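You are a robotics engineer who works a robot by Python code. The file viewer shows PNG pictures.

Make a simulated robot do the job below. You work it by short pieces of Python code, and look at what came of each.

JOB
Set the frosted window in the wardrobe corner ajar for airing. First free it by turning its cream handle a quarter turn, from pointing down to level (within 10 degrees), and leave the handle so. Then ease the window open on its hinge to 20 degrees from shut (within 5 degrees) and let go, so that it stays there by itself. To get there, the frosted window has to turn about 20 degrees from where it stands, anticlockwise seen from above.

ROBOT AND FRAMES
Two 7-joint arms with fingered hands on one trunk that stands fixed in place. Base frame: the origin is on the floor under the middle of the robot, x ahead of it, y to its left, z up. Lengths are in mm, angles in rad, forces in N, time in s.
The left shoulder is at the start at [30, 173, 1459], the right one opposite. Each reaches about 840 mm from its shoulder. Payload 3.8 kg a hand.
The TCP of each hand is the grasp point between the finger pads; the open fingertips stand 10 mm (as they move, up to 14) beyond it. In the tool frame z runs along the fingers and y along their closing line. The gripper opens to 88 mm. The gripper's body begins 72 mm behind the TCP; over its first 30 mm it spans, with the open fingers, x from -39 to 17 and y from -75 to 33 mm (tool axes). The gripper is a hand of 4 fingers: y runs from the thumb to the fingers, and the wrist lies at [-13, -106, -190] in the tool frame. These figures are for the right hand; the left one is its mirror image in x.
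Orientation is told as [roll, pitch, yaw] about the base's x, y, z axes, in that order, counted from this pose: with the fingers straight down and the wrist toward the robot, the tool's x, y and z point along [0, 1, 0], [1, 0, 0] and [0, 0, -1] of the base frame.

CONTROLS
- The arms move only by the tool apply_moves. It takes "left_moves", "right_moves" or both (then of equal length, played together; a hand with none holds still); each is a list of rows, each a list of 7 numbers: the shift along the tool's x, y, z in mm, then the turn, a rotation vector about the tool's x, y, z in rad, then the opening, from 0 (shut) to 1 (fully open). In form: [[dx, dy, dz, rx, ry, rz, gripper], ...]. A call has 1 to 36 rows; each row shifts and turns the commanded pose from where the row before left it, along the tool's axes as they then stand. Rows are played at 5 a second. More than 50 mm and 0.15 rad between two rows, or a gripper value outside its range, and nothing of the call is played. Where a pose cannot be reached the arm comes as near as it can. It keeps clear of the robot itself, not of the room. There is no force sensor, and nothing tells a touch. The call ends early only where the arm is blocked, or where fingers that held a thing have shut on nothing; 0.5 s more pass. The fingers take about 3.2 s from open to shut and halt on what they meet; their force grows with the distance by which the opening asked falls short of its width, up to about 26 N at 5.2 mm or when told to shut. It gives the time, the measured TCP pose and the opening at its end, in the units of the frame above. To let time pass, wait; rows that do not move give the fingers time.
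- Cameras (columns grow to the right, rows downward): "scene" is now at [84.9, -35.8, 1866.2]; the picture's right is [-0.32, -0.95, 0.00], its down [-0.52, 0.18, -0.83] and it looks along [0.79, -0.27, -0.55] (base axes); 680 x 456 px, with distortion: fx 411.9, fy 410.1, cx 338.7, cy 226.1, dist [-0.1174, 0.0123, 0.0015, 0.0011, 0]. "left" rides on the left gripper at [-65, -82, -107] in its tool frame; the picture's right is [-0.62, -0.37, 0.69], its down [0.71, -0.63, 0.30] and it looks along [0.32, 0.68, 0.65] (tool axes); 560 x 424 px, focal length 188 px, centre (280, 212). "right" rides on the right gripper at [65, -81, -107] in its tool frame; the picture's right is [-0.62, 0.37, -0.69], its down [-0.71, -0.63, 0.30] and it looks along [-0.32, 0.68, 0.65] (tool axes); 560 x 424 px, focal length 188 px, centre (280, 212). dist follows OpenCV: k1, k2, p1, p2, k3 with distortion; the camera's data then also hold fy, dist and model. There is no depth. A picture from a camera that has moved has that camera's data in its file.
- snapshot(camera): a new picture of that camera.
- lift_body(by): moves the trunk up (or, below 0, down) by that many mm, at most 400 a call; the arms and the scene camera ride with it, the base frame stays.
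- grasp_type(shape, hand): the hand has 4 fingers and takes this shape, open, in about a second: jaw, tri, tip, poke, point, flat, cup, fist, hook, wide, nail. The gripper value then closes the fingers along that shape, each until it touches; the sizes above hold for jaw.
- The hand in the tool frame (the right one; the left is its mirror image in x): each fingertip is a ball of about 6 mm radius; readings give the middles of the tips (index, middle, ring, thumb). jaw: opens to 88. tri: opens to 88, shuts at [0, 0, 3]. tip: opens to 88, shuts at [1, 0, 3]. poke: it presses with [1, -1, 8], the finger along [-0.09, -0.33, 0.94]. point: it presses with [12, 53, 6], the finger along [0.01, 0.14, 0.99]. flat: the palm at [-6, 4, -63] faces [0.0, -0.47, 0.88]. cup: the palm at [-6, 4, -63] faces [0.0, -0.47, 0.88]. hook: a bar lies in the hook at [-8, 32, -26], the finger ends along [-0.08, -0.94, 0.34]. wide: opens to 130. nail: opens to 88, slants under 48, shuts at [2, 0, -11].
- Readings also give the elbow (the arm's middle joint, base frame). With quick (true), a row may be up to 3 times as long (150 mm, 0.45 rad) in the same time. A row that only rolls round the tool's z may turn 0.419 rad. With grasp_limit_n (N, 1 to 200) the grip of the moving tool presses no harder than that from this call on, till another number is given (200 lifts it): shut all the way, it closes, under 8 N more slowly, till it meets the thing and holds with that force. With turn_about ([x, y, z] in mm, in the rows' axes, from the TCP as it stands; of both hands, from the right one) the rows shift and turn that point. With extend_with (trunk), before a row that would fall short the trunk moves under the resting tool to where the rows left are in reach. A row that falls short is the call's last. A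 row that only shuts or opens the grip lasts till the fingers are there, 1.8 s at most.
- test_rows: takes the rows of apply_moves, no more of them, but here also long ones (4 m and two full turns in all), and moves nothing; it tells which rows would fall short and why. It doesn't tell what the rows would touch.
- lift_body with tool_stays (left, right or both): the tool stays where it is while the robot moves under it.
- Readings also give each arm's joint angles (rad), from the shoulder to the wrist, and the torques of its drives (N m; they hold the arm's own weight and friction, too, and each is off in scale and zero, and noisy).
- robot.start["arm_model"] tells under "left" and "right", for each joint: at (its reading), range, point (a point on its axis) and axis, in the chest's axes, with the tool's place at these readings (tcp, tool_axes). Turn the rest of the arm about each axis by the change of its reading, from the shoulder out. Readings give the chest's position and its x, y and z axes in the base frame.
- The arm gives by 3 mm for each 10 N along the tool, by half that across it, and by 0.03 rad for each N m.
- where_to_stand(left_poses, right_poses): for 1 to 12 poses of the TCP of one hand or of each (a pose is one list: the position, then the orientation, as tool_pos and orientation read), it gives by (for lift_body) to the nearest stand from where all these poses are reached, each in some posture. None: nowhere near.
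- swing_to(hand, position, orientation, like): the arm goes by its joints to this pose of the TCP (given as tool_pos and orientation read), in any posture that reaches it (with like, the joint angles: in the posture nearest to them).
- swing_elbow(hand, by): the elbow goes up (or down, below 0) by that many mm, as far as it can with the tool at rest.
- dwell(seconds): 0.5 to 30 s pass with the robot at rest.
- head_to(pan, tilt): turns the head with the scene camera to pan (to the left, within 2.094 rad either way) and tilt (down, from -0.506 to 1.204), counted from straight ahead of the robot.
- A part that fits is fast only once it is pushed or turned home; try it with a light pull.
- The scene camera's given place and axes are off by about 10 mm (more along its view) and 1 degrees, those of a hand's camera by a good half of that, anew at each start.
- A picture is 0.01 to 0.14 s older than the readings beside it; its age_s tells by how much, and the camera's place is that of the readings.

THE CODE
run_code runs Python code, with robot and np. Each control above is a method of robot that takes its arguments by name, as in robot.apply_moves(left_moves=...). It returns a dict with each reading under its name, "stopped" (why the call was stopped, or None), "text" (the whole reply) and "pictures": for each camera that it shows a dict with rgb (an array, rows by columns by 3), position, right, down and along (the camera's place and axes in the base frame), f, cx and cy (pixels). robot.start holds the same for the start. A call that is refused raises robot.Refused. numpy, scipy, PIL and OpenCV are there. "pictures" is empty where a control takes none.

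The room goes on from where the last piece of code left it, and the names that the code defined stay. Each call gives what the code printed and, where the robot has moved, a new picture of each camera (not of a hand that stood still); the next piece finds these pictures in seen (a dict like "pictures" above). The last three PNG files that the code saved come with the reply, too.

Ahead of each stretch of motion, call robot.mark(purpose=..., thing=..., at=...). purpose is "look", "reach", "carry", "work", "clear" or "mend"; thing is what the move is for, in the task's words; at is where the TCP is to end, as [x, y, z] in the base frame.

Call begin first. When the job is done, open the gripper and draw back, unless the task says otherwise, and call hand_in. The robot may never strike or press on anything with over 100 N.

Request:
begin()

```text
The code runs in /workdir/runs/start0.
clock: 0.0
left_tool_pos: [359.6, 49.2, 1803.6]
left_orientation: [-0.001, 0.0, 0.0]
left_finger_gap: 87.7
left_shape: jaw
left_fingertips: [[-4.0, 48.5, 2.1], [8.7, 50.1, 2.6], [23.4, 49.9, -0.2], [0.3, -49.8, 1.4]]
left_joint angles: [-0.874, 0.237, 0.054, 0.892, -0.73, 1.759, 0.569]
left_joint torques: [-1.84, -4.12, 1.04, -3.86, -0.23, -0.44, -0.02]
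left_elbow: [101.2, 200.2, 1779.3]
right_tool_pos: [287.7, -220.0, 1844.6]
right_orientation: [0.001, 0.002, -0.002]
right_finger_gap: 87.9
right_shape: jaw
right_fingertips: [[5.0, 48.9, 1.8], [-9.5, 49.5, 3.5], [-22.9, 49.1, 0.0], [0.3, -50.1, 1.3]]
right_joint angles: [-0.044, -0.042, 0.635, 0.803, -0.654, 1.922, 0.192]
right_joint torques: [-1.2, -2.53, 1.21, -2.23, -0.09, -0.44, 0.01]
right_elbow: [42.6, -264.7, 1769.8]
trunk travel left (down, up): [-466.0, 124.0]
chest position: [0.1, 0.1, 1458.2]
chest axes: [[1.0, -0.0004, -0.0002], [0.0004, 1.0, 0.0], [0.0002, 0.0, 1.0]]
head pan, tilt: [-0.33, 0.583]
at 0 s; pictures: scene, right, left
```

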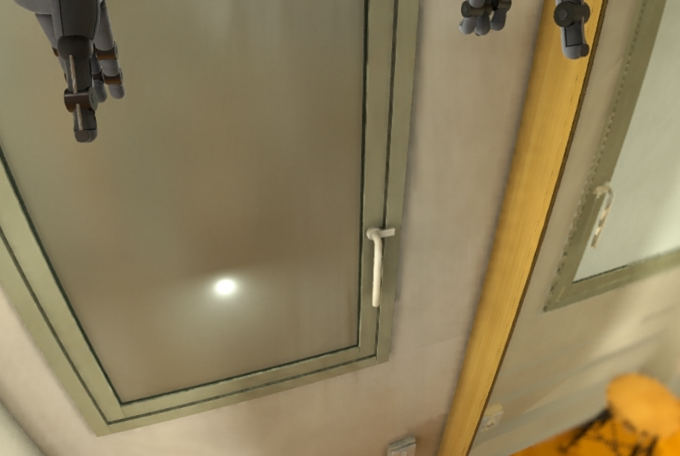

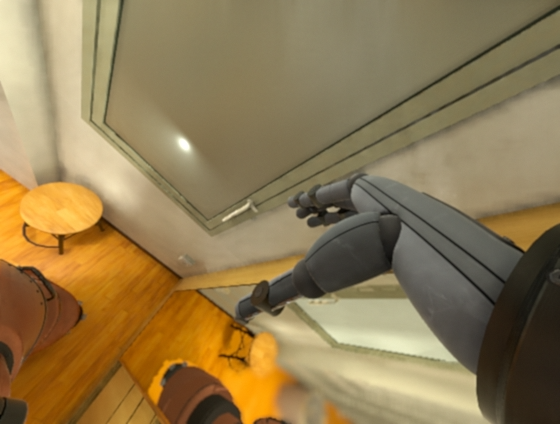

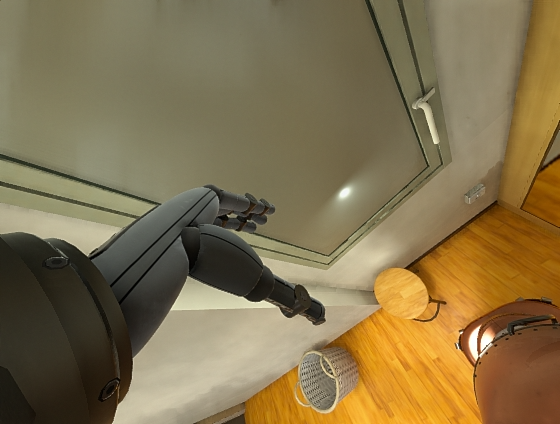

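```python
import numpy as np, cv2
from PIL import Image
S=robot.start
print([k for k in S])
for k,p in S['pictures'].items():
    print(k,{a:(b if a!='rgb' else b.shape) for a,b in p.items()})
print(S['arm_model'])
def crop(p,box,s,name):
    im=Image.fromarray(p['rgb'].astype(np.uint8)).crop(box)
    im=im.resize((im.width*s,im.height*s),Image.LANCZOS); im.save(name)
P0=S['pictures']
crop(P0['scene'],(330,200,430,380),6,'a.png')
crop(P0['left'],(390,70,480,190),8,'b.png')
crop(P0['right'],(190,170,290,250),9,'c.png')
```

```text
['stopped', 'text', 'clock', 'left_tool_pos', 'left_orientation', 'left_finger_gap', 'left_shape', 'left_fingertips', 'left_joint angles', 'left_joint torques', 'left_elbow', 'right_tool_pos', 'right_orientation', 'right_finger_gap', 'right_shape', 'right_fingertips', 'right_joint angles', 'right_joint torques', 'right_elbow', 'trunk travel left (down, up)', 'chest position', 'chest axes', 'head pan, tilt', 'pictures', 'arm_model']
scene {'position': array([  84.9,  -35.8, 1866.2]), 'right': array([-0.3235, -0.9462,  0.    ]), 'down': array([-0.521 ,  0.1781, -0.8348]), 'along': array([ 0.7899, -0.2701, -0.5506]), 'f': 411.9, 'cx': 338.7, 'cy': 226.1, 'fy': 410.1, 'dist': array([-0.1174,  0.0123,  0.0015,  0.0011,  0.    ]), 'model': 'radial', 'age_s': 0.055, 'rgb': (456, 680, 3)}
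right {'position': array([ 206.4, -158.4, 1951.4]), 'right': array([ 0.3684, -0.6197,  0.6931]), 'down': array([-0.6308, -0.7142, -0.3033]), 'along': array([ 0.6829, -0.3253, -0.654 ]), 'f': 187.6, 'cx': 280.0, 'cy': 212.0, 'age_s': 0.045, 'rgb': (424, 560, 3)}
left {'position': array([ 277.1,  -16.3, 1909.8]), 'right': array([-0.3686, -0.6201, -0.6925]), 'down': array([-0.6284,  0.7152, -0.306 ]), 'along': array([ 0.685 ,  0.3225, -0.6533]), 'f': 187.6, 'cx': 280.0, 'cy': 212.0, 'age_s': 0.04, 'rgb': (424, 560, 3)}
{'left': {'at': [-0.87441, 0.23824, 0.05323, 0.89117, -0.7299, 1.75999, 0.56863], 'range': [[-2.25147, 2.25147], [-1.46608, 2.05949], [-2.56563, 2.56563], [0.03491, 2.56563], [-2.86234, 2.86234], [-2.00713, 2.00713], [-3.00197, 3.00197]], 'point': [[29.8, 119.3, -148.3], [29.8, 173.5, 0.3], [44.4, 189.3, 94.6], [99.2, 197.3, 316.2], [142.5, 169.6, 403.8], [253.3, 62.5, 535.1], [295.4, 62.5, 479.2]], 'axis': [[-0.0001, 0.3429, 0.9394], [0.7672, 0.6026, -0.2199], [-0.1512, -0.1633, -0.9749], [0.7993, 0.5601, -0.2177], [-0.5474, 0.5291, -0.6484], [0.4303, 0.8425, 0.3242], [-0.6021, 0.0003, 0.7984]], 'slides': [False, False, False, False, False, False, False], 'tcp': [359.2, 49.8, 345.3], 'tool_axes': [[0.0003, 1.0, -0.0001], [1.0, -0.0003, 0.0004], [0.0004, -0.0001, -1.0]]}, 'right': {'at': [-0.04416, -0.04171, 0.636, 0.80372, -0.6552, 1.92091, 0.19199], 'range': [[-2.25147, 2.25147], [-1.46608, 2.05949], [-2.56563, 2.56563], [0.03491, 2.56563], [-2.86234, 2.86234], [-2.00713, 2.00713], [-3.00197, 3.00197]], 'point': [[29.8, -119.2, -148.3], [29.8, -173.4, 0.3], [25.7, -206.7, 91.0], [43.8, -263.8, 311.4], [74.1, -269.9, 408.3], [181.4, -233.9, 576.0], [223.5, -233.9, 520.1]], 'axis': [[0.0001, 0.3429, -0.9394], [-0.0442, 0.9385, 0.3425], [-0.0419, -0.3443, 0.9379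], [-0.6285, 0.7388, 0.2432], [0.5301, 0.1781, 0.829], [-0.1515, 0.9819, -0.1141], [0.6019, 0.0001, -0.7986]], 'slides': [False, False, False, False, False, False, False], 'tcp': [287.3, -221.2, 386.2], 'tool_axes': [[0.0009, 1.0, 0.0008], [1.0, -0.0009, 0.0], [0.0, 0.0008, -1.0]]}}
at 0 s; pictures: a.png, b.png, c.png
```

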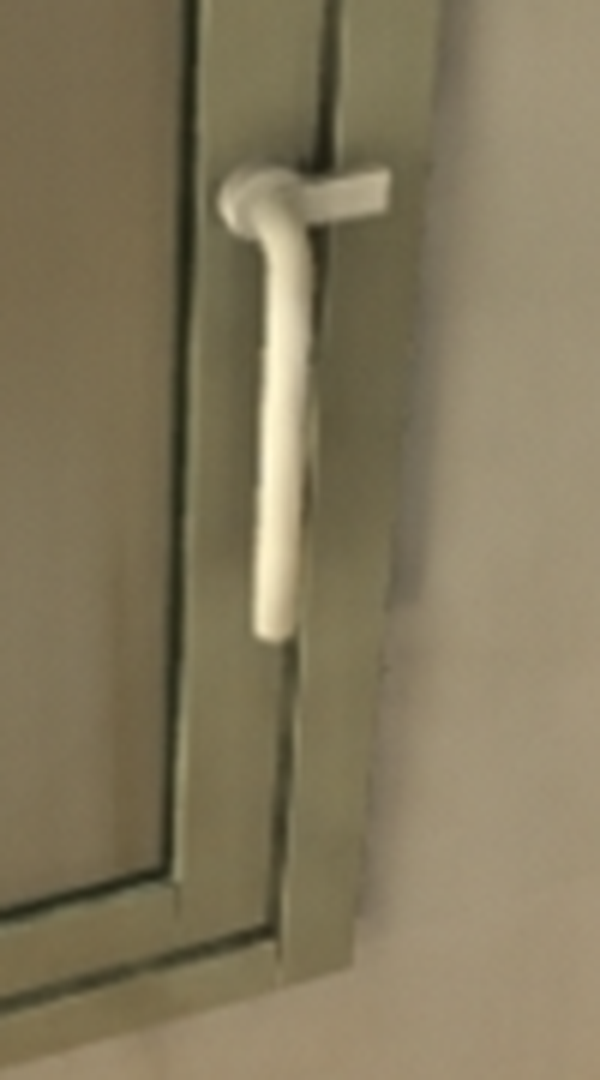

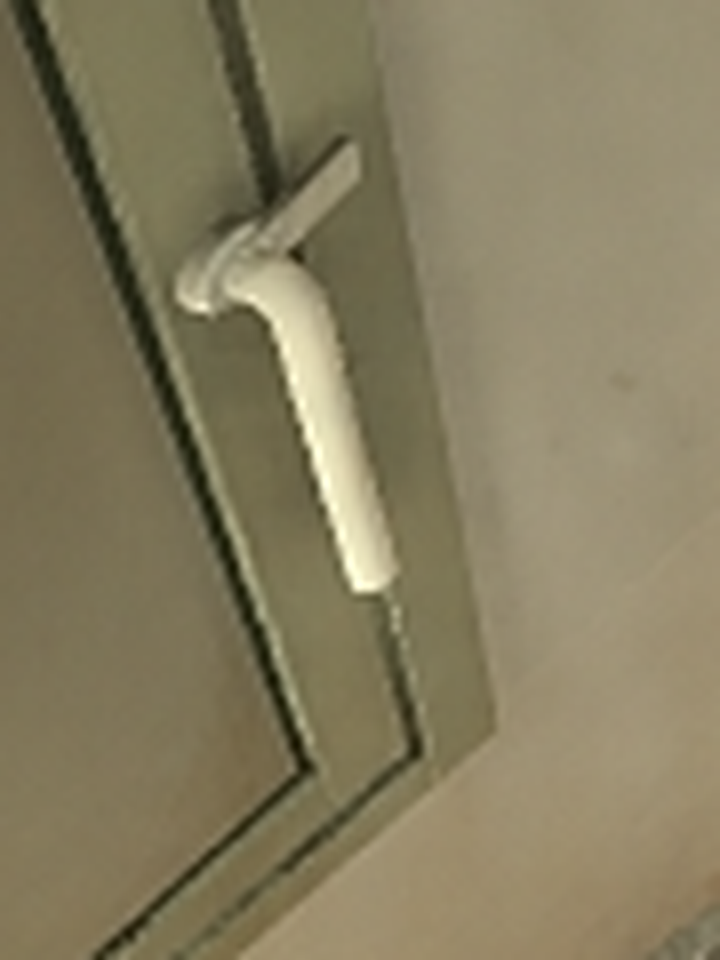

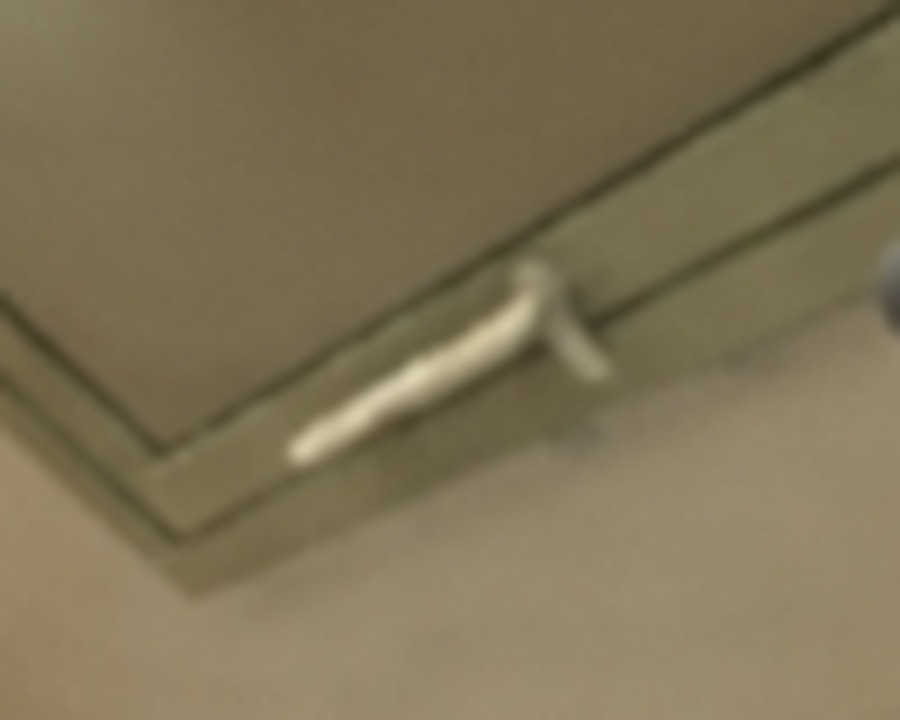

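```python
from PIL import ImageDraw
def gcrop(p,box,s,name=None,step=10,pts=None):
    im=Image.fromarray(p['rgb'].astype(np.uint8)).crop(box)
    im=im.resize((im.width*s,im.height*s),Image.BICUBIC)
    d=ImageDraw.Draw(im)
    for x in range((box[0]//step+1)*step,box[2],step):
        X=(x-box[0]+.5)*s; d.line([(X,0),(X,8)],fill=(255,0,0)); d.text((X+2,8),str(x),fill=(255,255,0))
    for y in range((box[1]//step+1)*step,box[3],step):
        Y=(y-box[1]+.5)*s; d.line([(0,Y),(8,Y)],fill=(255,0,0)); d.text((10,Y-4),str(y),fill=(255,255,0))
    if pts is not None:
        for q in pts:
            X=(q[0]-box[0]+.5)*s;Y=(q[1]-box[1]+.5)*s
            d.ellipse([X-2,Y-2,X+2,Y+2],fill=(255,0,0))
    if name: im.save(name)
    return im
def ray(p,u,v):
    if 'dist' in p:
        K=np.array([[p['f'],0,p['cx']],[0,p['fy'],p['cy']],[0,0,1]])
        x,y=cv2.undistortPointsIter(np.array([[[u,v]]],float),K,np.array(p['dist']),None,None,(3,100,1e-9))[0,0]
    else: x=(u-p['cx'])/p['f']; y=(v-p['cy'])/p['f']
    d=p['along']+x*p['right']+y*p['down']; return np.array(p['position'],float),d/np.linalg.norm(d)
def proj(p,X):
    X=np.atleast_2d(X)-p['position']
    c=np.stack([X@p['right'],X@p['down'],X@p['along']],1)
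    if 'dist' in p:
        K=np.array([[p['f'],0,p['cx']],[0,p['fy'],p['cy']],[0,0,1]])
        return cv2.projectPoints(c,np.zeros(3),np.zeros(3),K,np.array(p['dist']))[0][:,0]
    return np.stack([p['cx']+p['f']*c[:,0]/c[:,2],p['cy']+p['f']*c[:,1]/c[:,2]],1)
def tri(rs):
    A=sum(np.eye(3)-np.outer(d,d) for o,d in rs); b=sum((np.eye(3)-np.outer(d,d))@o for o,d in rs)
    X=np.linalg.solve(A,b); return X,[round(float(np.linalg.norm(np.cross(X-o,d))),1) for o,d in rs]
def side(ims,name):
    W=sum(i.width for i in ims);H=max(i.height for i in ims);o=Image.new('RGB',(W,H));x=0
    for i in ims:o.paste(i,(x,0));x+=i.width
    o.save(name)
side([gcrop(P0['scene'],(80,385,150,445),9),gcrop(P0['scene'],(340,325,410,385),9)],'a.png')
side([gcrop(P0['left'],(300,230,370,290),9),gcrop(P0['left'],(405,135,475,195),9)],'b.png')
side([gcrop(P0['right'],(65,90,135,150),9),gcrop(P0['right'],(180,195,250,255),9)],'c.png')
```

```text
at 0 s; pictures: a.png, b.png, c.png
```

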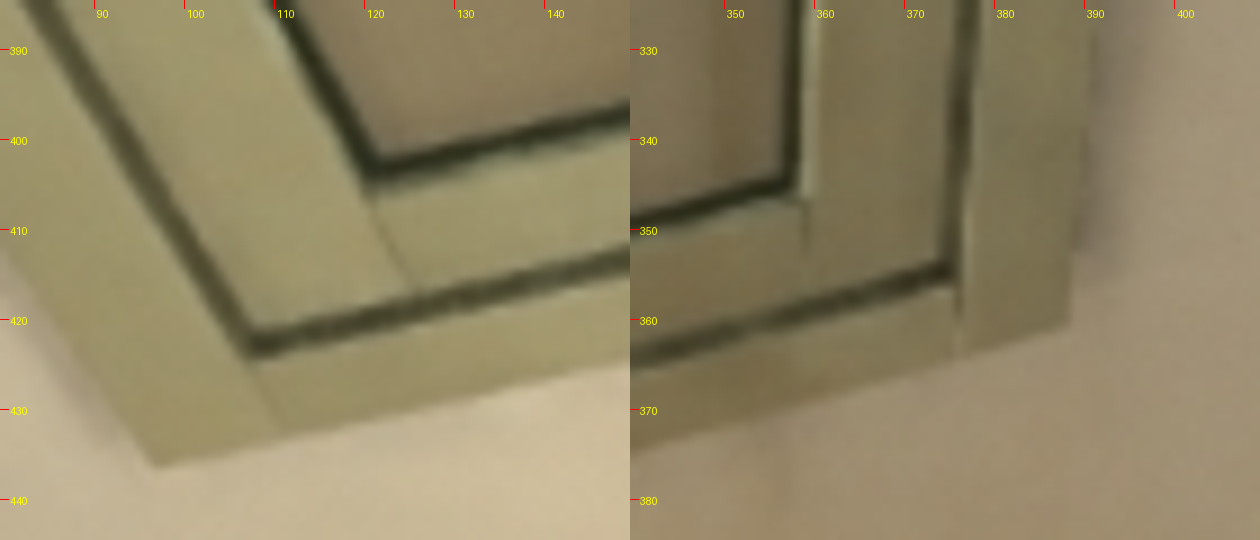

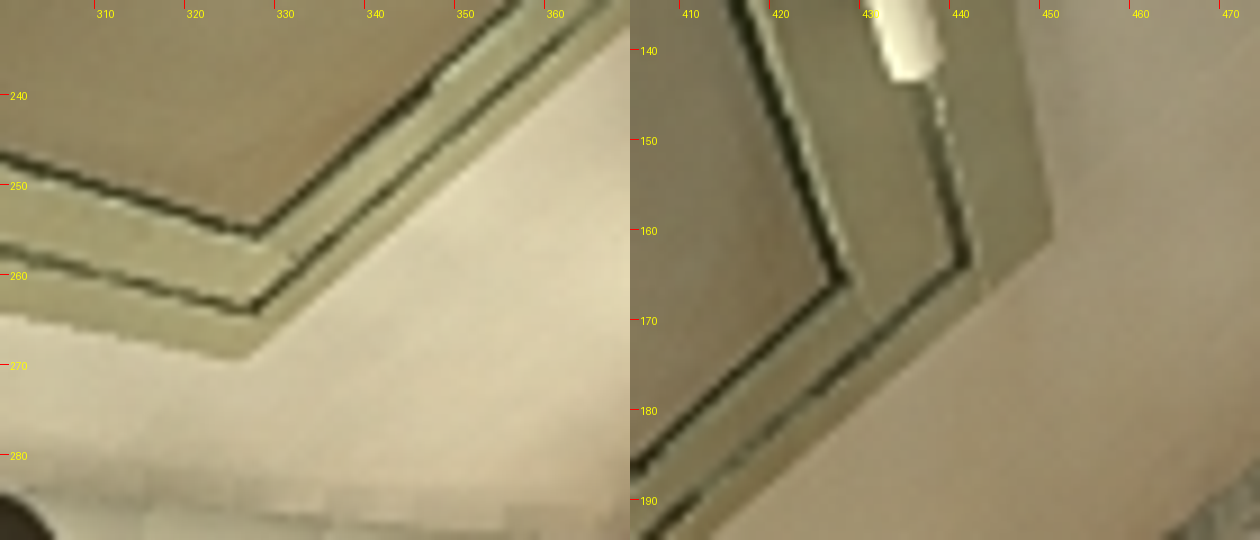

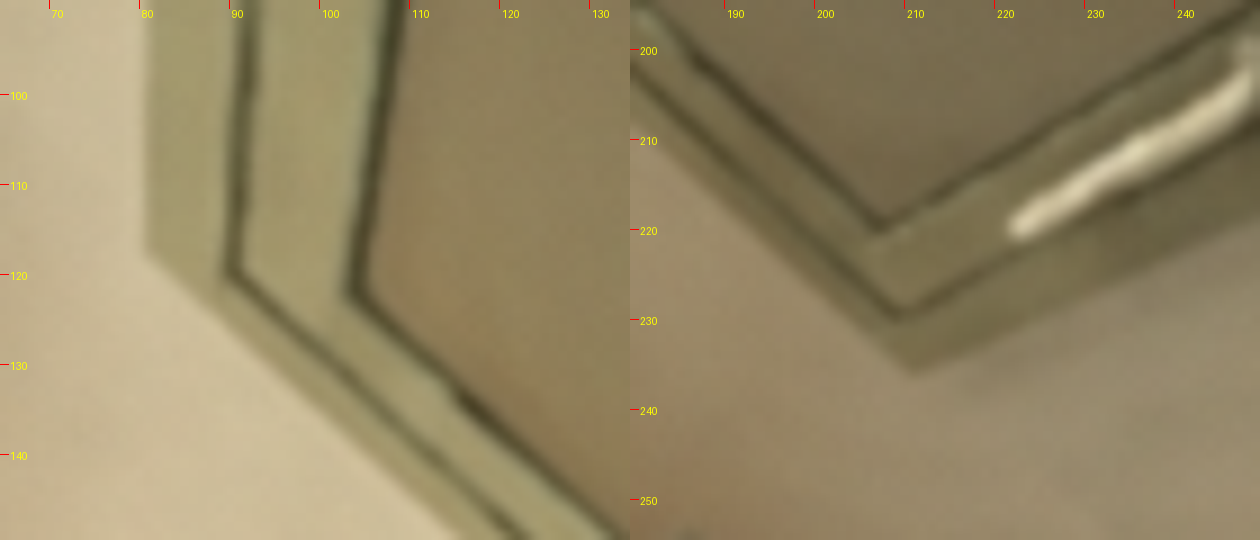

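```python
obs={
'frameBL':dict(scene=(96.7,436.5),left=(326.5,269.6),right=(80.7,118)),
'gapBL':dict(scene=(107.5,423),left=(327.3,264),right=(90.3,120)),
'glassBL':dict(scene=(120.8,403.3),left=(327.8,255.5),right=(104,122)),
'frameBR':dict(scene=(388.4,360.4),left=(451.6,160.8),right=(211.2,236.3)),
'gapBR':dict(scene=(375,354.6),left=(441.6,163.6),right=(209.5,229.8)),
'glassBR':dict(scene=(357.4,345),left=(427.6,165.6),right=(207.4,219.7)),
'tip':dict(scene=(330+274/6-.5,200+634/6-.5),left=(390+373/8-.5,70+583/8-.5),right=(190+298/9-.5,170+455/9-.5)),
'tongue':dict(scene=(330+388/6-.5,200+192/6-.5),left=(390+356/8-.5,70+160/8-.5),right=(190+602/9-.5,170+375/9-.5)),
'rose':dict(scene=(330+260/6-.5,200+200/6-.5),left=(390+225/8-.5,70+268/8-.5),right=(190+540/9-.5,170+290/9-.5)),
}
for k,o in obs.items():
    X,e=tri([ray(P0[c],*uv) for c,uv in o.items()]); print(k,X.round(1),e, [tri([ray(P0[c],*o[c]) for c in cc])[0].round(0) for cc in (('left','right'),('scene','left'),('scene','right'))])
```

```text
frameBL [ 620.8  307.2 1108.1] [18.5, 14.5, 4.5] [array([ 661.,  357., 1027.]), array([ 635.,  315., 1084.]), array([ 592.,  278., 1151.])]
gapBL [ 623.7  275.3 1140. ] [18.9, 15.0, 4.3] [array([ 666.,  324., 1059.]), array([ 637.,  282., 1117.]), array([ 595.,  248., 1181.])]
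glassBL [ 634.1  237.4 1176.9] [18.3, 14.5, 4.0] [array([ 675.,  279., 1104.]), array([ 647.,  243., 1157.]), array([ 606.,  213., 1214.])]
frameBR [ 639.3 -336.1 1070.8] [12.9, 12.3, 0.6] [array([ 669., -348., 1006.]), array([ 641., -338., 1068.]), array([ 616., -331., 1111.])]
gapBR [ 643.7 -303.  1100.2] [12.1, 12.1, 0.0] [array([ 675., -313., 1035.]), array([ 644., -303., 1100.]), array([ 622., -300., 1137.])]
glassBR [ 650.1 -259.7 1145.8] [12.6, 10.4, 2.4] [array([ 673., -263., 1103.]), array([ 659., -266., 1131.]), array([ 625., -257., 1183.])]
tip [ 617.9 -283.7 1287.9] [10.7, 10.9, 1.4] [array([ 646., -293., 1238.]), array([ 619., -284., 1288.]), array([ 596., -280., 1318.])]
tongue [ 647.9 -328.5 1436.7] [8.3, 8.1, 2.5] [array([ 663., -333., 1418.]), array([ 646., -329., 1436.]), array([ 636., -326., 1451.])]
rose [ 650.  -285.4 1442.5] [8.9, 7.7, 2.4] [array([ 664., -287., 1426.]), array([ 653., -288., 1439.]), array([ 635., -283., 1458.])]
at 0 s; pictures: none, as the robot has not moved
```

```python
gcrop(P0['scene'],(0,0,680,456),2,'a.png',step=50)
gcrop(P0['left'],(0,0,560,424),3,'b.png',step=50)
gcrop(P0['right'],(0,0,560,424),3,'c.png',step=50)
```

```text
at 0 s; pictures: a.png, b.png, c.png
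```

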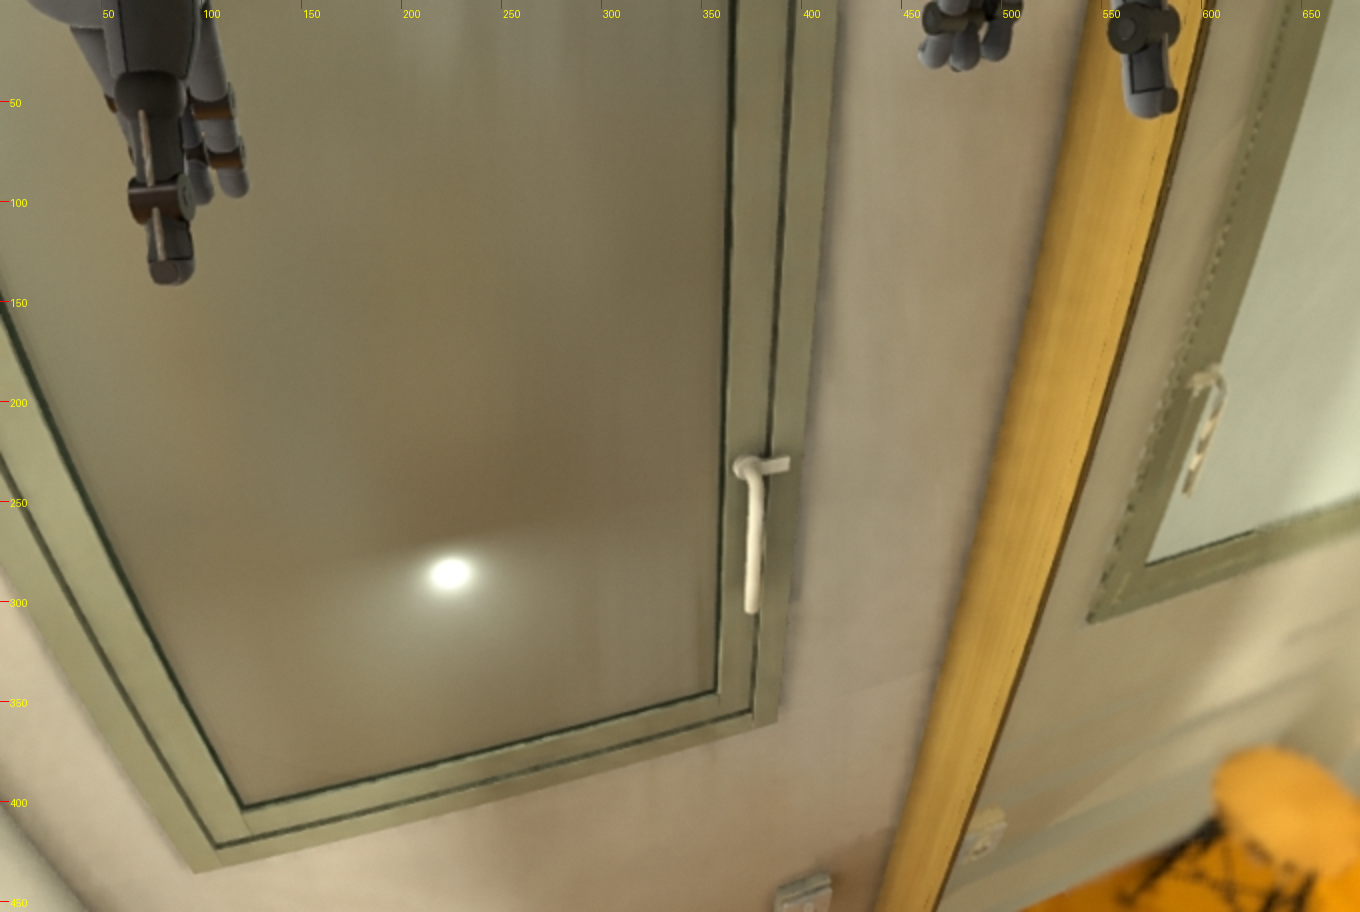

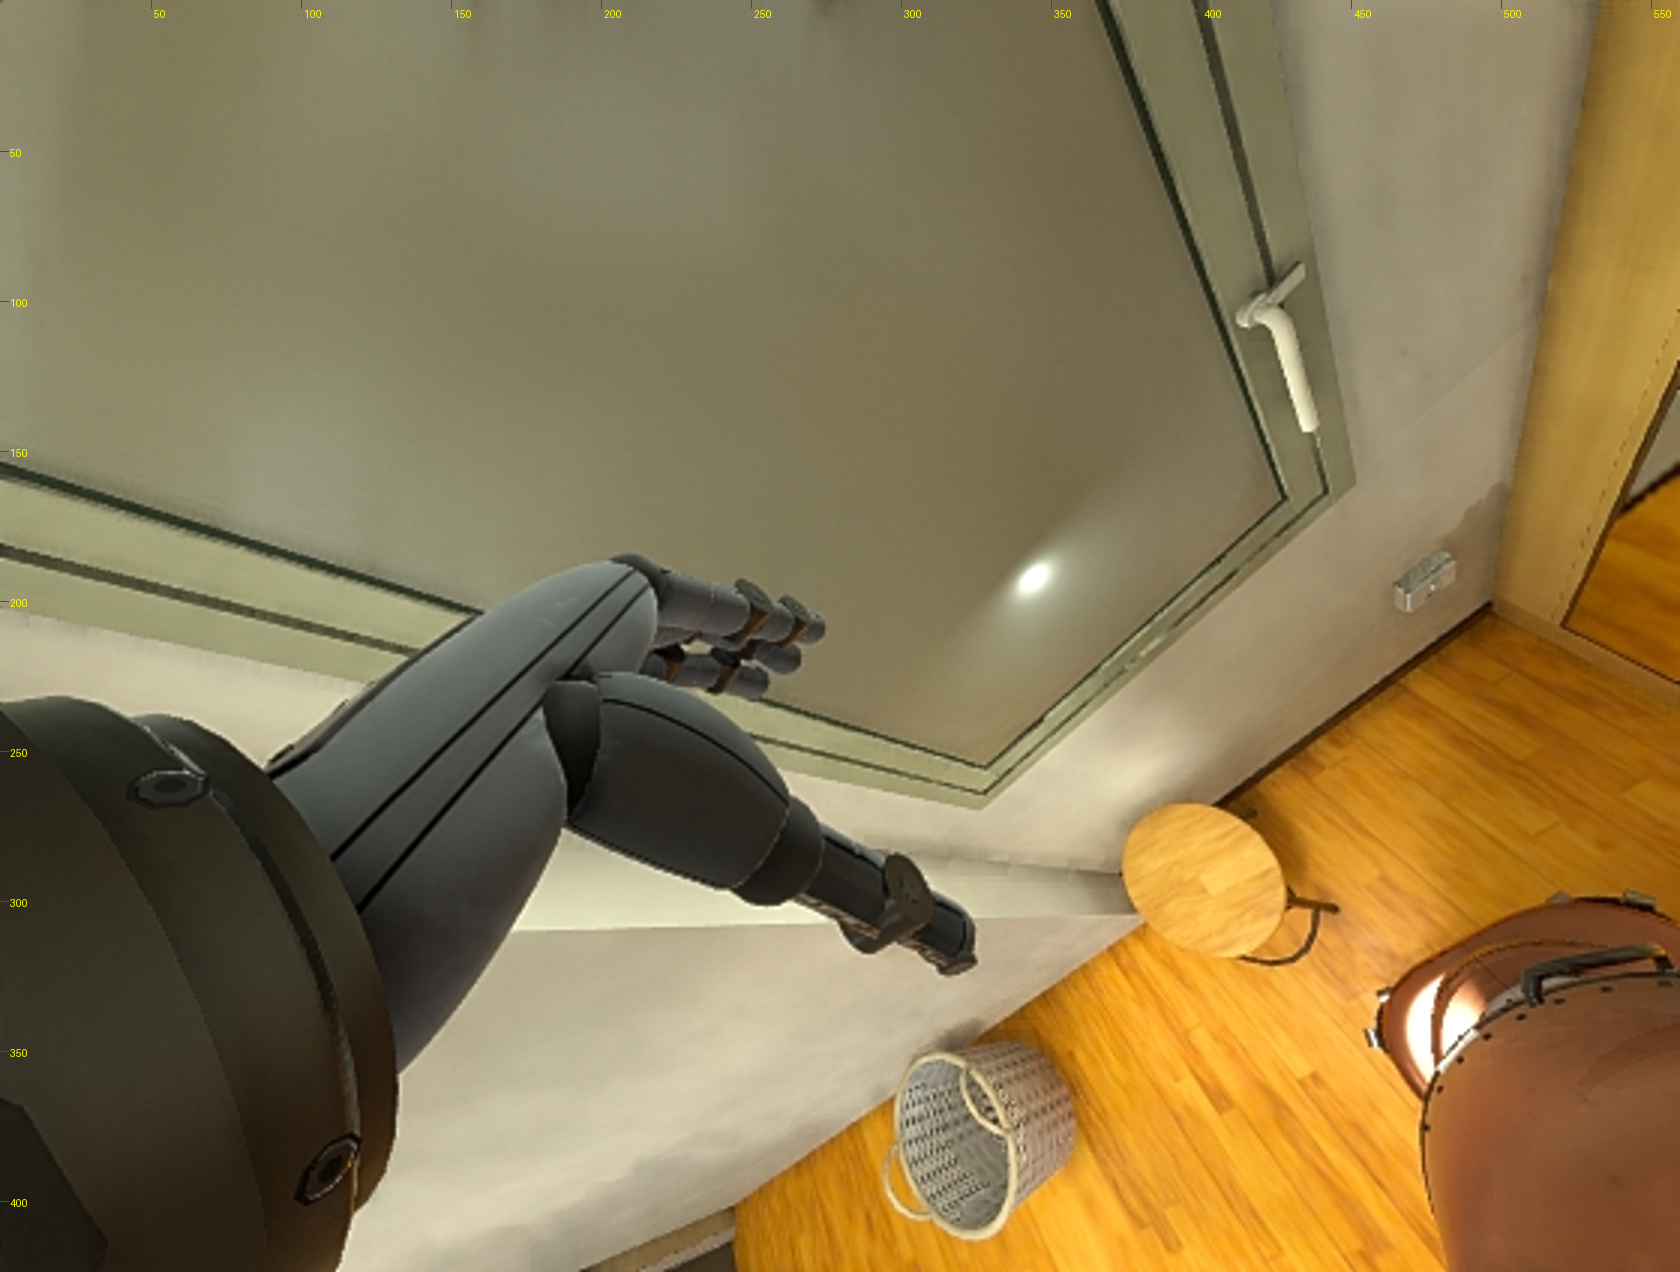

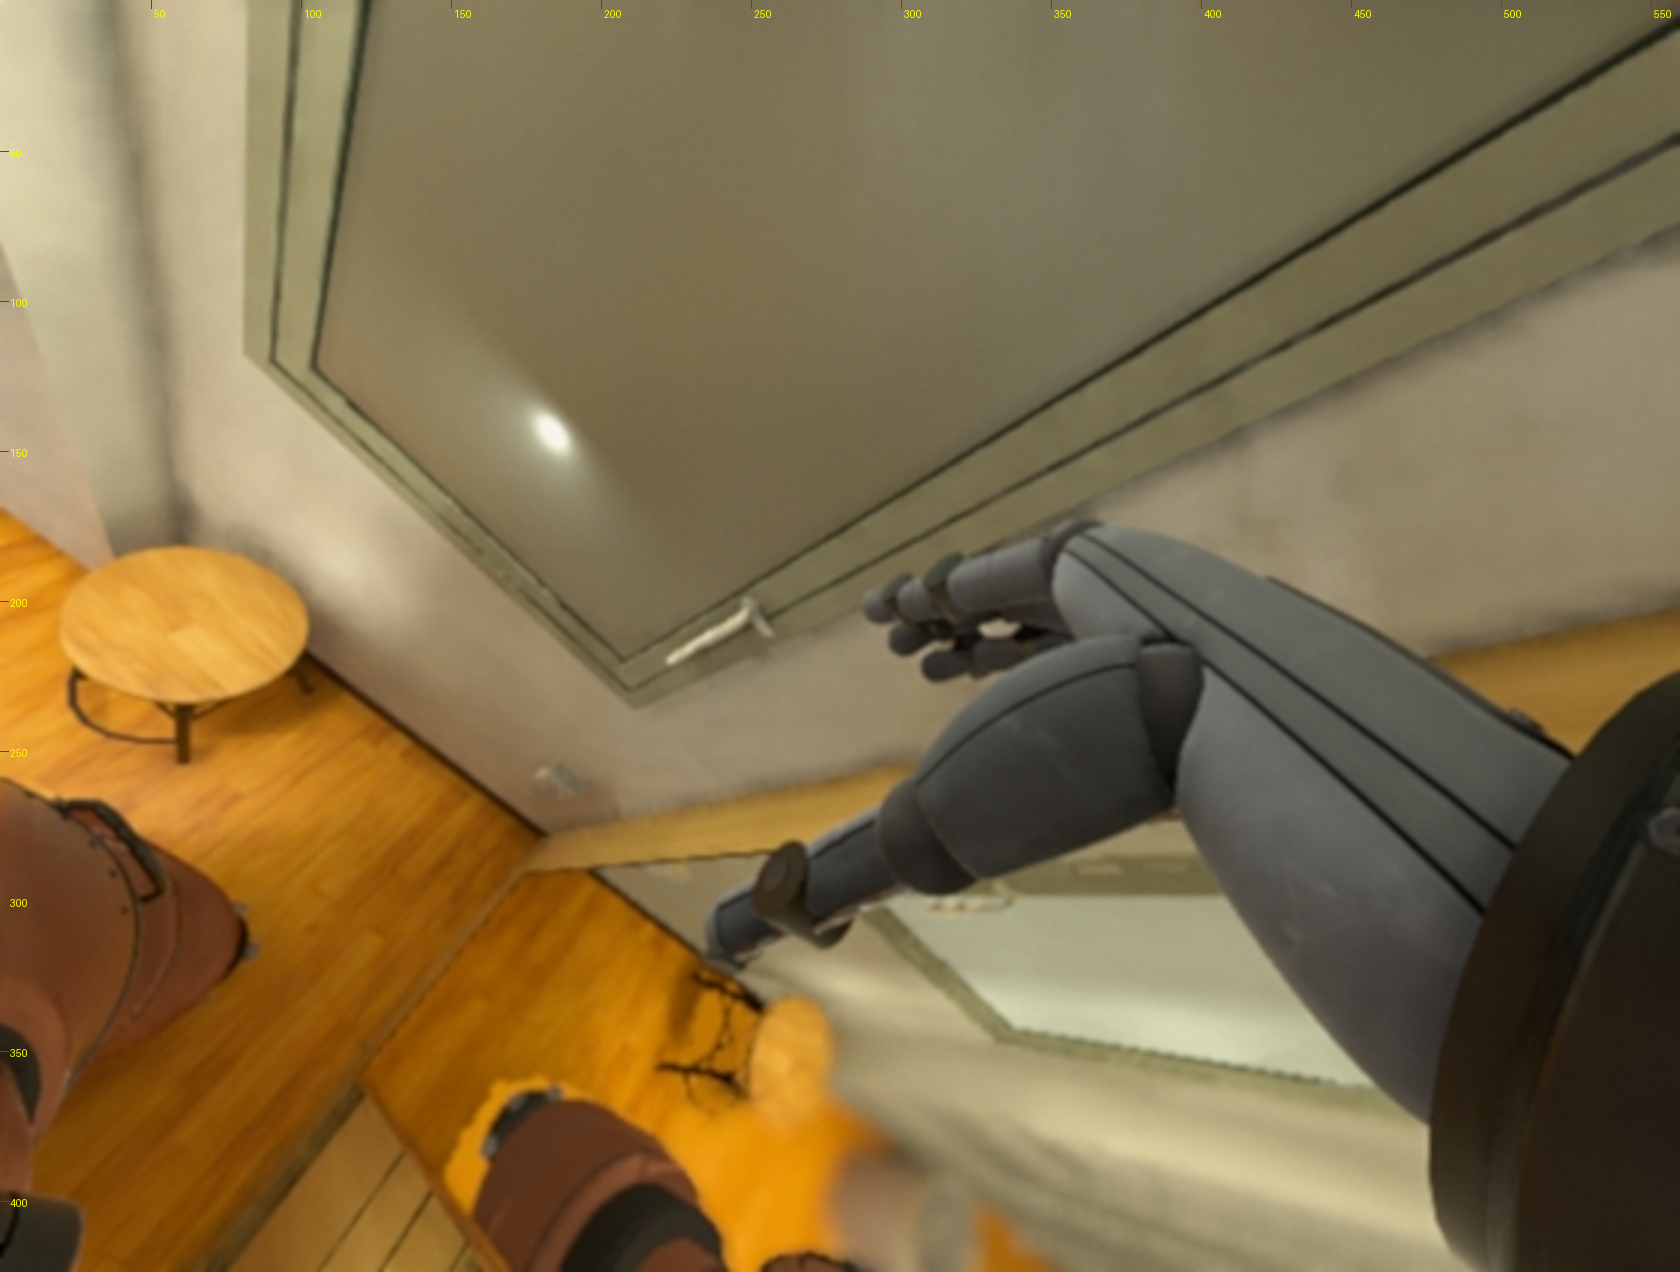

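```python
from scipy.ndimage import map_coordinates, gaussian_filter
from scipy.spatial.transform import Rotation as Rot
from scipy.optimize import least_squares
R0=np.array([[0,1,0],[1,0,0],[0,0,-1.]]).T
def toolR(o): return Rot.from_euler('xyz',o).as_matrix()@R0
def oriOf(R): return Rot.from_matrix(R@R0.T).as_euler('xyz')
def trace(p,a,b,n=20,w=3.5):
    g=gaussian_filter(p['rgb'].astype(float).mean(2),0.7)
    ra=ray(p,*a)[1]; rb=ray(p,*b)[1]
    out=[]
    t=np.array(b,float)-a; t/=np.linalg.norm(t); nn=np.array([-t[1],t[0]])
    for s in np.linspace(0,1,n):
        c=proj(p,p['position']+500*(ra*(1-s)+rb*s))[0]
        k=np.arange(-w,w+.01,.1)
        pr=np.mean([map_coordinates(g,[(c+j*t)[1]+k*nn[1],(c+j*t)[0]+k*nn[0]],order=1,mode='nearest') for j in (-2,-1,0,1,2)],0)
        i=pr.argmin()
        if i<4 or i>len(k)-5: continue
        hi=min(pr[:i].max(),pr[i:].max())
        if hi-pr[i]<6: continue
        ww=np.clip((hi+pr[i])/2-pr,0,None)
        out.append(c+nn*(ww@k)/ww.sum())
    return np.array(out)
segs={'scene':{'gapL':[((2,232),(105,419))],'glassL':[((2,155),(118,399))],'gapB':[((112,422),(371,355.7))],'glassB':[((125,402.5),(353,346.2))],'gapR':[((375.3,350),(378,312)),((384.7,222),(395,4))],'glassR':[((357.7,340),(366,4))]},
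'left':{'gapL':[((3,184),(132,216)),((258,247),(323,263))],'glassL':[((3,157),(155,202.5)),((262,235.5),(323,254))],'gapB':[((330,261.6),(438,167))],'glassB':[((331,252.6),(424,168.8))],'gapR':[((423,90),(399.5,3))],'glassR':[((426.3,162),(367.5,3))]},
'right':{'gapL':[((90.6,116),(98,3))],'glassL':[((104.6,118),(121.5,3))],'gapB':[((94,123.4),(206,226.5))],'glassB':[((107,125),(204,216.5))],'gapR':[((262,203.5),(556,48))],'glassR':[((211,217.7),(245,199)),((256,192.5),(556,10.5))]}}
L0={c:{k:np.vstack([trace(P0[c],a,b,n=int(max(4,np.hypot(*(np.array(a)-b))/12)),w=4.5 if k[-1]!='B' else 3) for a,b in ss]) for k,ss in d.items()} for c,d in segs.items()}
tips={h:np.array(S[h+'_tool_pos'])+np.array(S[h+'_fingertips'])@toolR(S[h+'_orientation']).T for h in('left','right')}
side([gcrop(P0['scene'],(40,60,140,160),6,pts=proj(P0['scene'],tips['left'])),gcrop(P0['scene'],(450,0,600,80),6,pts=proj(P0['scene'],tips['right']))],'a.png')
side([gcrop(P0['left'],(230,190,340,335),6,pts=proj(P0['left'],tips['left'])),gcrop(P0['right'],(220,190,330,335),6,pts=proj(P0['right'],tips['right']))],'b.png')
side([gcrop(P0[c],(0,0,P0[c]['rgb'].shape[1],P0[c]['rgb'].shape[0]),1,step=100,pts=np.vstack(list(L0[c].values()))) for c in L0],'c.png')
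```

```text
at 0 s; pictures: a.png, b.png, c.png
```

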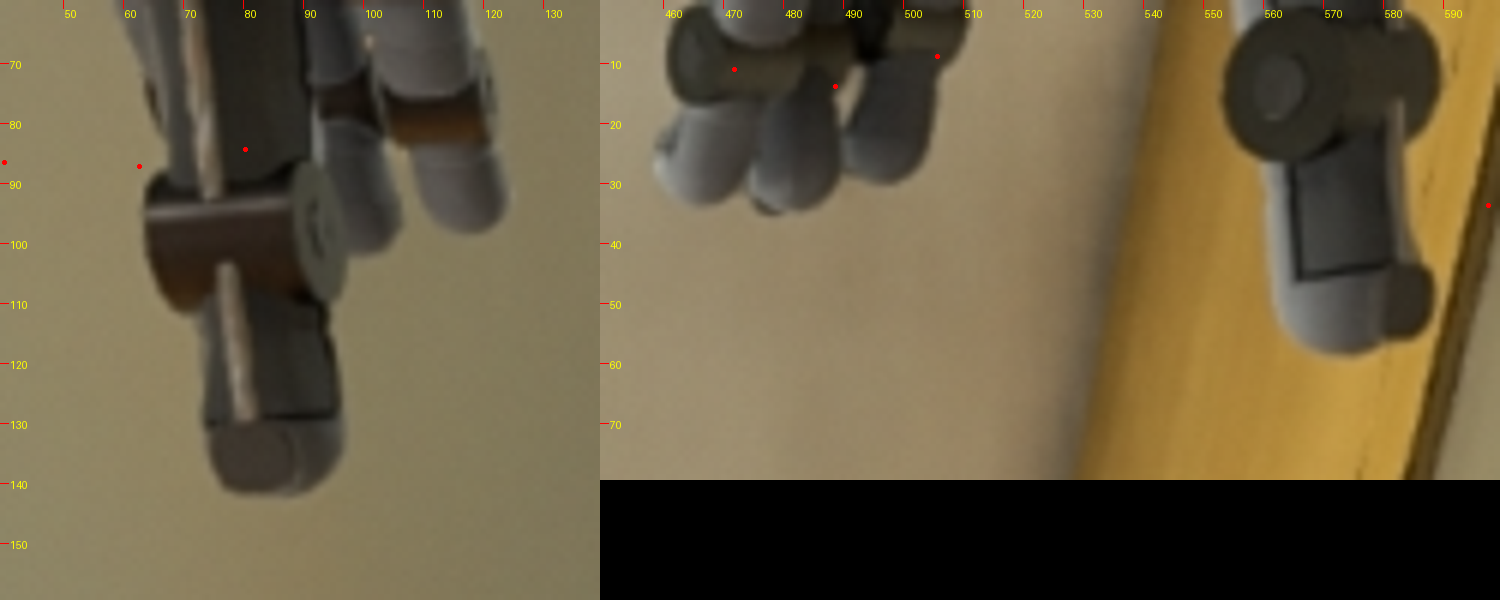

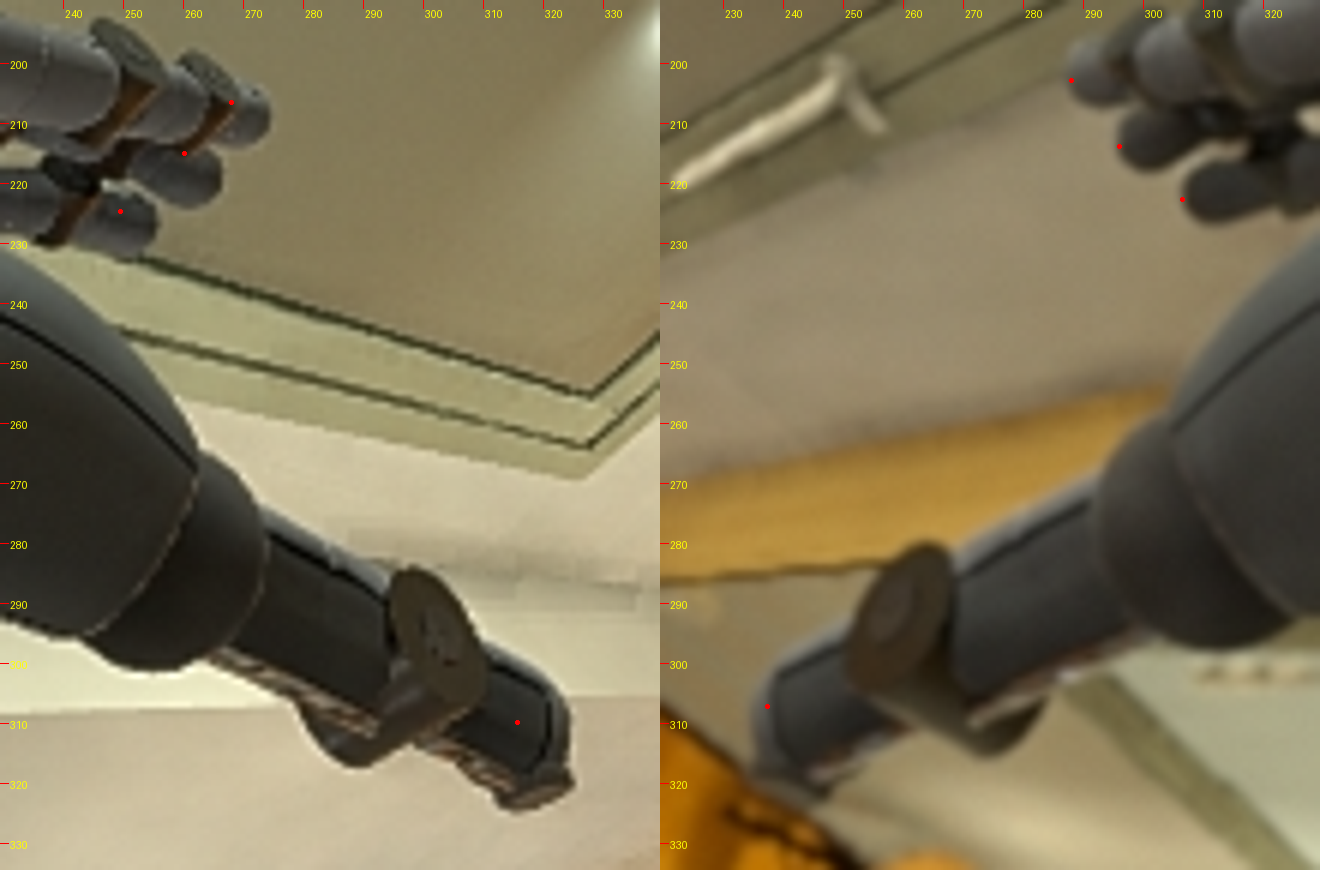

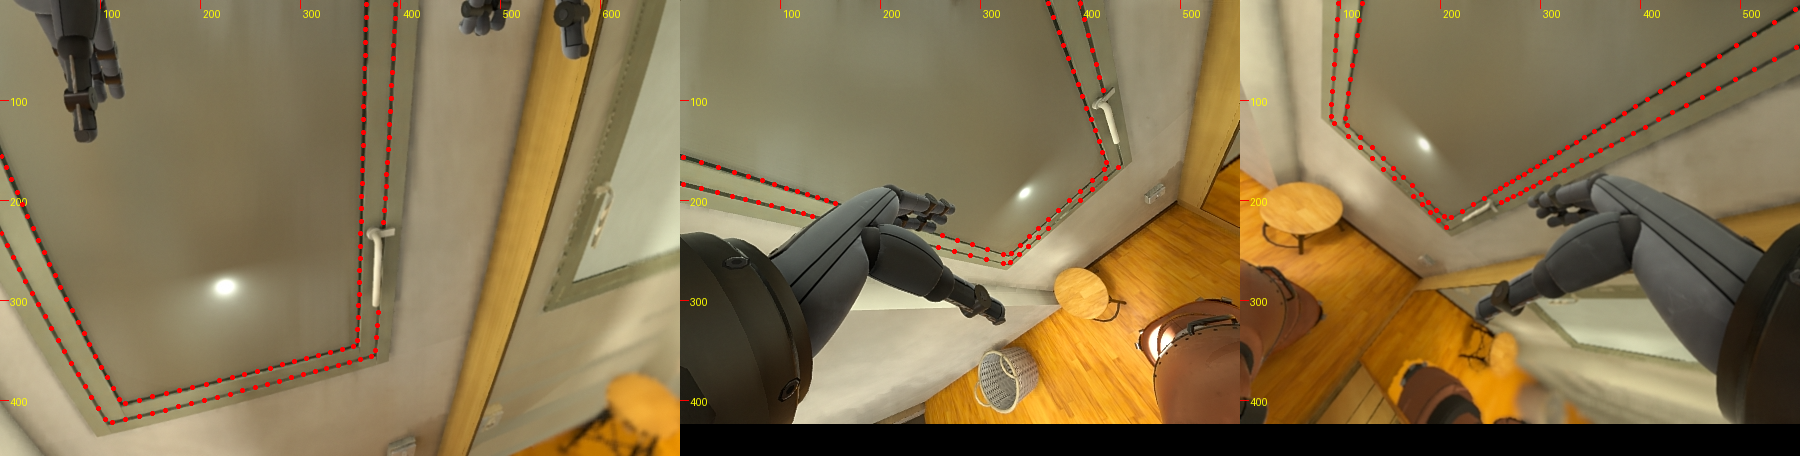

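```python
def corr(p,e):
    R=np.stack([p['right'],p['down'],p['along']],1)
    U,_,Vt=np.linalg.svd(R);R=U@Vt
    R2=R@Rot.from_rotvec(e[:3]).as_matrix()
    q=dict(p); q['position']=p['position']+R@e[3:6]; q['right'],q['down'],q['along']=R2.T; return q
def nrm(p,uv):
    uv=np.atleast_2d(np.array(uv,float))
    if 'dist' in p:
        K=np.array([[p['f'],0,p['cx']],[0,p['fy'],p['cy']],[0,0,1]])
        xy=cv2.undistortPointsIter(uv[:,None],K,np.array(p['dist']),None,None,(3,100,1e-9))[:,0]
    else: xy=(uv-[p['cx'],p['cy']])/p['f']
    return np.c_[xy,np.ones(len(xy))]
def camR(p): return np.stack([p['right'],p['down'],p['along']],1)
views=[]
known={'scene':[(tips['left'][0],(117,91),1.5),(tips['left'][1],(98.5,94.5),1.5),(tips['left'][3],(85,131.5),2.5),(tips['right'][0],(466.5,26),1.5),(tips['right'][1],(482,27),1.5),(tips['right'][2],(497,22.5),1.5),(tips['right'][3],(573,48),2.5)],
'left':[(tips['left'][0],(269.5,208.7),1),(tips['left'][1],(261.3,219),1),(tips['left'][2],(250.6,227),1),(tips['left'][3],(316,311),3)],
'right':[(tips['right'][0],(292.5,202),1),(tips['right'][1],(301,213),1),(tips['right'][2],(311.7,221.5),1),(tips['right'][3],(243.5,308),3)]}
obs['floorcorner']=dict(left=(497.5,203.5),right=(180,279))
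obs['stoolfoot']=dict(left=(445.3,302.7),right=(60.5,253))
for c in P0:
    views.append(dict(cam=c,p=P0[c],lines={k:nrm(P0[c],v) for k,v in L0[c].items()},pts={k:o[c] for k,o in obs.items() if c in o and not k.startswith(('gap','glass'))},known=known[c]))
def BA(views,verbose=True):
    names=sorted({k for v in views for k in v['pts']})
    init={k:tri([ray(v['p'],*v['pts'][k]) for v in views if k in v['pts']])[0] for k in names}
    cams=['scene','left','right']
    x0=np.r_[np.zeros(18),[650,0.0,290,-305,1100,8,250,-262,1145],np.concatenate([init[k] for k in names]),np.zeros(6*len(views))]
    def unpack(x):
        E={c:x[6*i:6*i+6] for i,c in enumerate(cams)}
        X0,yaw,gl,gr,gb,dg,sl,sr,sb=x[18:27]
        n=np.array([np.cos(yaw),np.sin(yaw),0]);t=np.array([-np.sin(yaw),np.cos(yaw),0]);z=np.array([0,0,1.])
        LN={'gapL':(X0*n+gl*t,z),'gapR':(X0*n+gr*t,z),'gapB':(X0*n+gb*z,t),'glassL':((X0+dg)*n+sl*t,z),'glassR':((X0+dg)*n+sr*t,z),'glassB':((X0+dg)*n+sb*z,t)}
        PT={k:x[27+3*i:30+3*i] for i,k in enumerate(names)}
        V=x[27+3*len(names):].reshape(-1,6)
        return E,LN,PT,V,n,t
    def res(x):
        E,LN,PT,V,n,t=unpack(x); r=[]
        r+=[E['scene'][:3]/.017,E['scene'][3:]/[10,10,20]]
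        for c in('left','right'): r+=[E[c][:3]/.01,E[c][3:]/[4,4,6]]
        for v,e in zip(views,V):
            r+=[e[:3]/.0015,e[3:]/.6]
            q=corr(v['p'],E[v['cam']]+e);R=camR(q)
            for k,d in v['lines'].items():
                a,u=LN[k]; m=R.T@np.cross(a-q['position'],u)
                r.append((d@m)/np.hypot(m[0],m[1])*q['f']/(.25*np.sqrt(len(d)/2)))
            for k,uv in v['pts'].items(): r.append((proj(q,PT[k])[0]-uv)/(.5 if k.startswith('frame') else 1.0))
            for X,uv,s in v['known']: r.append((proj(q,X)[0]-uv)/s)
        for k in('floorcorner','stoolfoot'):
            if k in PT: r.append([PT[k][2]/10])
        r.append([(x[23]-6)/5])
        return np.concatenate(r)
    s=least_squares(res,x0,x_scale='jac')
    C=np.linalg.inv(s.jac.T@s.jac); sd=np.sqrt(np.diag(C))
    E,LN,PT,V,n,t=unpack(s.x)
    if verbose:
        np.set_printoptions(suppress=True,precision=3,linewidth=150)
        print('cost',2*s.cost,len(s.fun));print(E);print('win',s.x[18:27],sd[18:27])
        for i,k in enumerate(names): print(k,PT[k].round(1),sd[27+3*i:30+3*i].round(1),'n,t',round(PT[k]@n-s.x[18],1),round(PT[k]@t,1))
    return dict(E=E,LN=LN,PT=PT,V=V,n=n,t=t,w=s.x[18:27])
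B=BA(views)
```

```text
cost 33.371255143001385 411
{'scene': array([  0.008,  -0.005,   0.005,  -6.597,   8.876, -32.896]), 'left': array([ 0.003,  0.005, -0.004, -1.501, -2.281, -4.314]), 'right': array([-0.003,  0.008, -0.001, -5.586,  0.515,  1.336])}
win [ 662.126   -0.003  314.105 -311.042 1066.431    8.992  270.699 -267.486 1110.281] [4.19  0.005 3.607 3.269 7.076 1.083 3.247 2.924 6.456]
floorcorner [ 657.6 -603.5    0.3] [ 6.3  6.2 10. ] n,t -2.9 -601.7
frameBL [ 662.1  349.6 1026.9] [ 6.3  5.5 10.8] n,t -1.0 351.4
frameBR [ 657.1 -348.9 1034.1] [ 6.2  3.6 10. ] n,t -4.1 -347.1
rose [ 653.9 -288.  1438.8] [7.7 4.  7.1] n,t -7.5 -286.2
stoolfoot [354.6 135.3   0.9] [ 4.4  4.8 10. ] n,t -307.9 136.2
tip [ 629.6 -290.1 1269.8] [ 7.8  4.3 10. ] n,t -31.8 -288.4
tongue [ 650.5 -331.2 1434.2] [7.6 4.6 7.1] n,t -10.8 -329.5
at 0 s; pictures: none, as the robot has not moved
```

```python
Q={c:corr(P0[c],B['E'][c]+B['V'][i]) for i,c in enumerate(P0)}
def onplane(q,uv,n,d):
    o,r=ray(q,*uv); n=np.array(n,float); return o+r*(d-o@n)/(r@n)
# lever centre line & width
def sc(x,y): return (330+x/6-.5,200+y/6-.5)
def lf(x,y): return (390+x/8-.5,70+y/8-.5)
def rt(x,y): return (190+x/9-.5,170+y/9-.5)
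for c,pts in {'scene':[sc(265,300),sc(311,300),sc(257,500),sc(303,500),sc(253,620),sc(295,620)],'left':[lf(286,370),lf(338,350),lf(345,560),lf(390,545)],'right':[rt(490,322),rt(505,348),rt(325,424),rt(338,448)]}.items():
    print(c,Q[c]['position'])
    for uv in pts:
        o,r=ray(Q[c],*uv); print('  az',np.degrees(np.arctan2(r[1],r[0])).round(2),onplane(Q[c],uv,[1,0,0],625).round(1),onplane(Q[c],uv,[0,1,0],-290).round(1))
def handle_pts(hx,hy,hz,off,Ln,rad=7.5):
    pts=[[hx-6,hy+16*np.cos(a),hz+16*np.sin(a)] for a in np.linspace(0,6.28,17)]
    pts+=[[hx-s,hy,hz] for s in np.linspace(0,off,5)]+[[hx-off,hy,hz-s] for s in np.linspace(0,Ln,12)]
    return np.array(pts)
hp=handle_pts(661,-290,1436,35,160)
side([gcrop(Q['scene'],(350,215,410,320),8,pts=proj(Q['scene'],hp)),gcrop(Q['left'],(400,80,450,150),10,pts=proj(Q['left'],hp)),gcrop(Q['right'],(215,190,265,230),10,pts=proj(Q['right'],hp))],'a.png')
```

```text
scene [  56.394  -19.057 1876.892]
  az -24.53 [ 625.  -278.5 1421.4] [ 650.2 -290.  1401.2]
  az -25.83 [ 625.  -294.3 1417.6] [ 616.1 -290.  1424.8]
  az -24.59 [ 625.  -279.2 1339.1] [ 648.5 -290.  1316.9]
  az -25.97 [ 625.  -296.  1334.3] [ 612.6 -290.  1346.1]
  az -24.66 [ 625.  -280.1 1284.5] [ 646.6 -290.  1262. ]
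  az -25.97 [ 625.  -296.  1279.5] [ 612.6 -290.  1292.5]
left [ 276.146  -18.421 1914.423]
  az -36.44 [ 625.  -276.  1416.8] [ 644.  -290.  1389.8]
  az -38.18 [ 625.  -292.8 1404.2] [ 621.5 -290.  1409.3]
  az -36.66 [ 625.  -278.  1305.4] [ 641.1 -290.  1277.3]
  az -38.36 [ 625.  -294.5 1290.8] [ 619.3 -290.  1301.1]
right [ 204.885 -155.676 1946.399]
  az -16.49 [ 625.  -280.  1436.9] [ 658.7 -290.  1396. ]
  az -18.01 [ 625.  -292.3 1432.7] [ 618.  -290.  1441.2]
  az -16.93 [ 625.  -283.5 1305.8] [ 646.2 -290.  1273.4]
  az -18.49 [ 625.  -296.2 1299.5] [ 606.5 -290.  1328. ]
at 0 s; pictures: a.png
```

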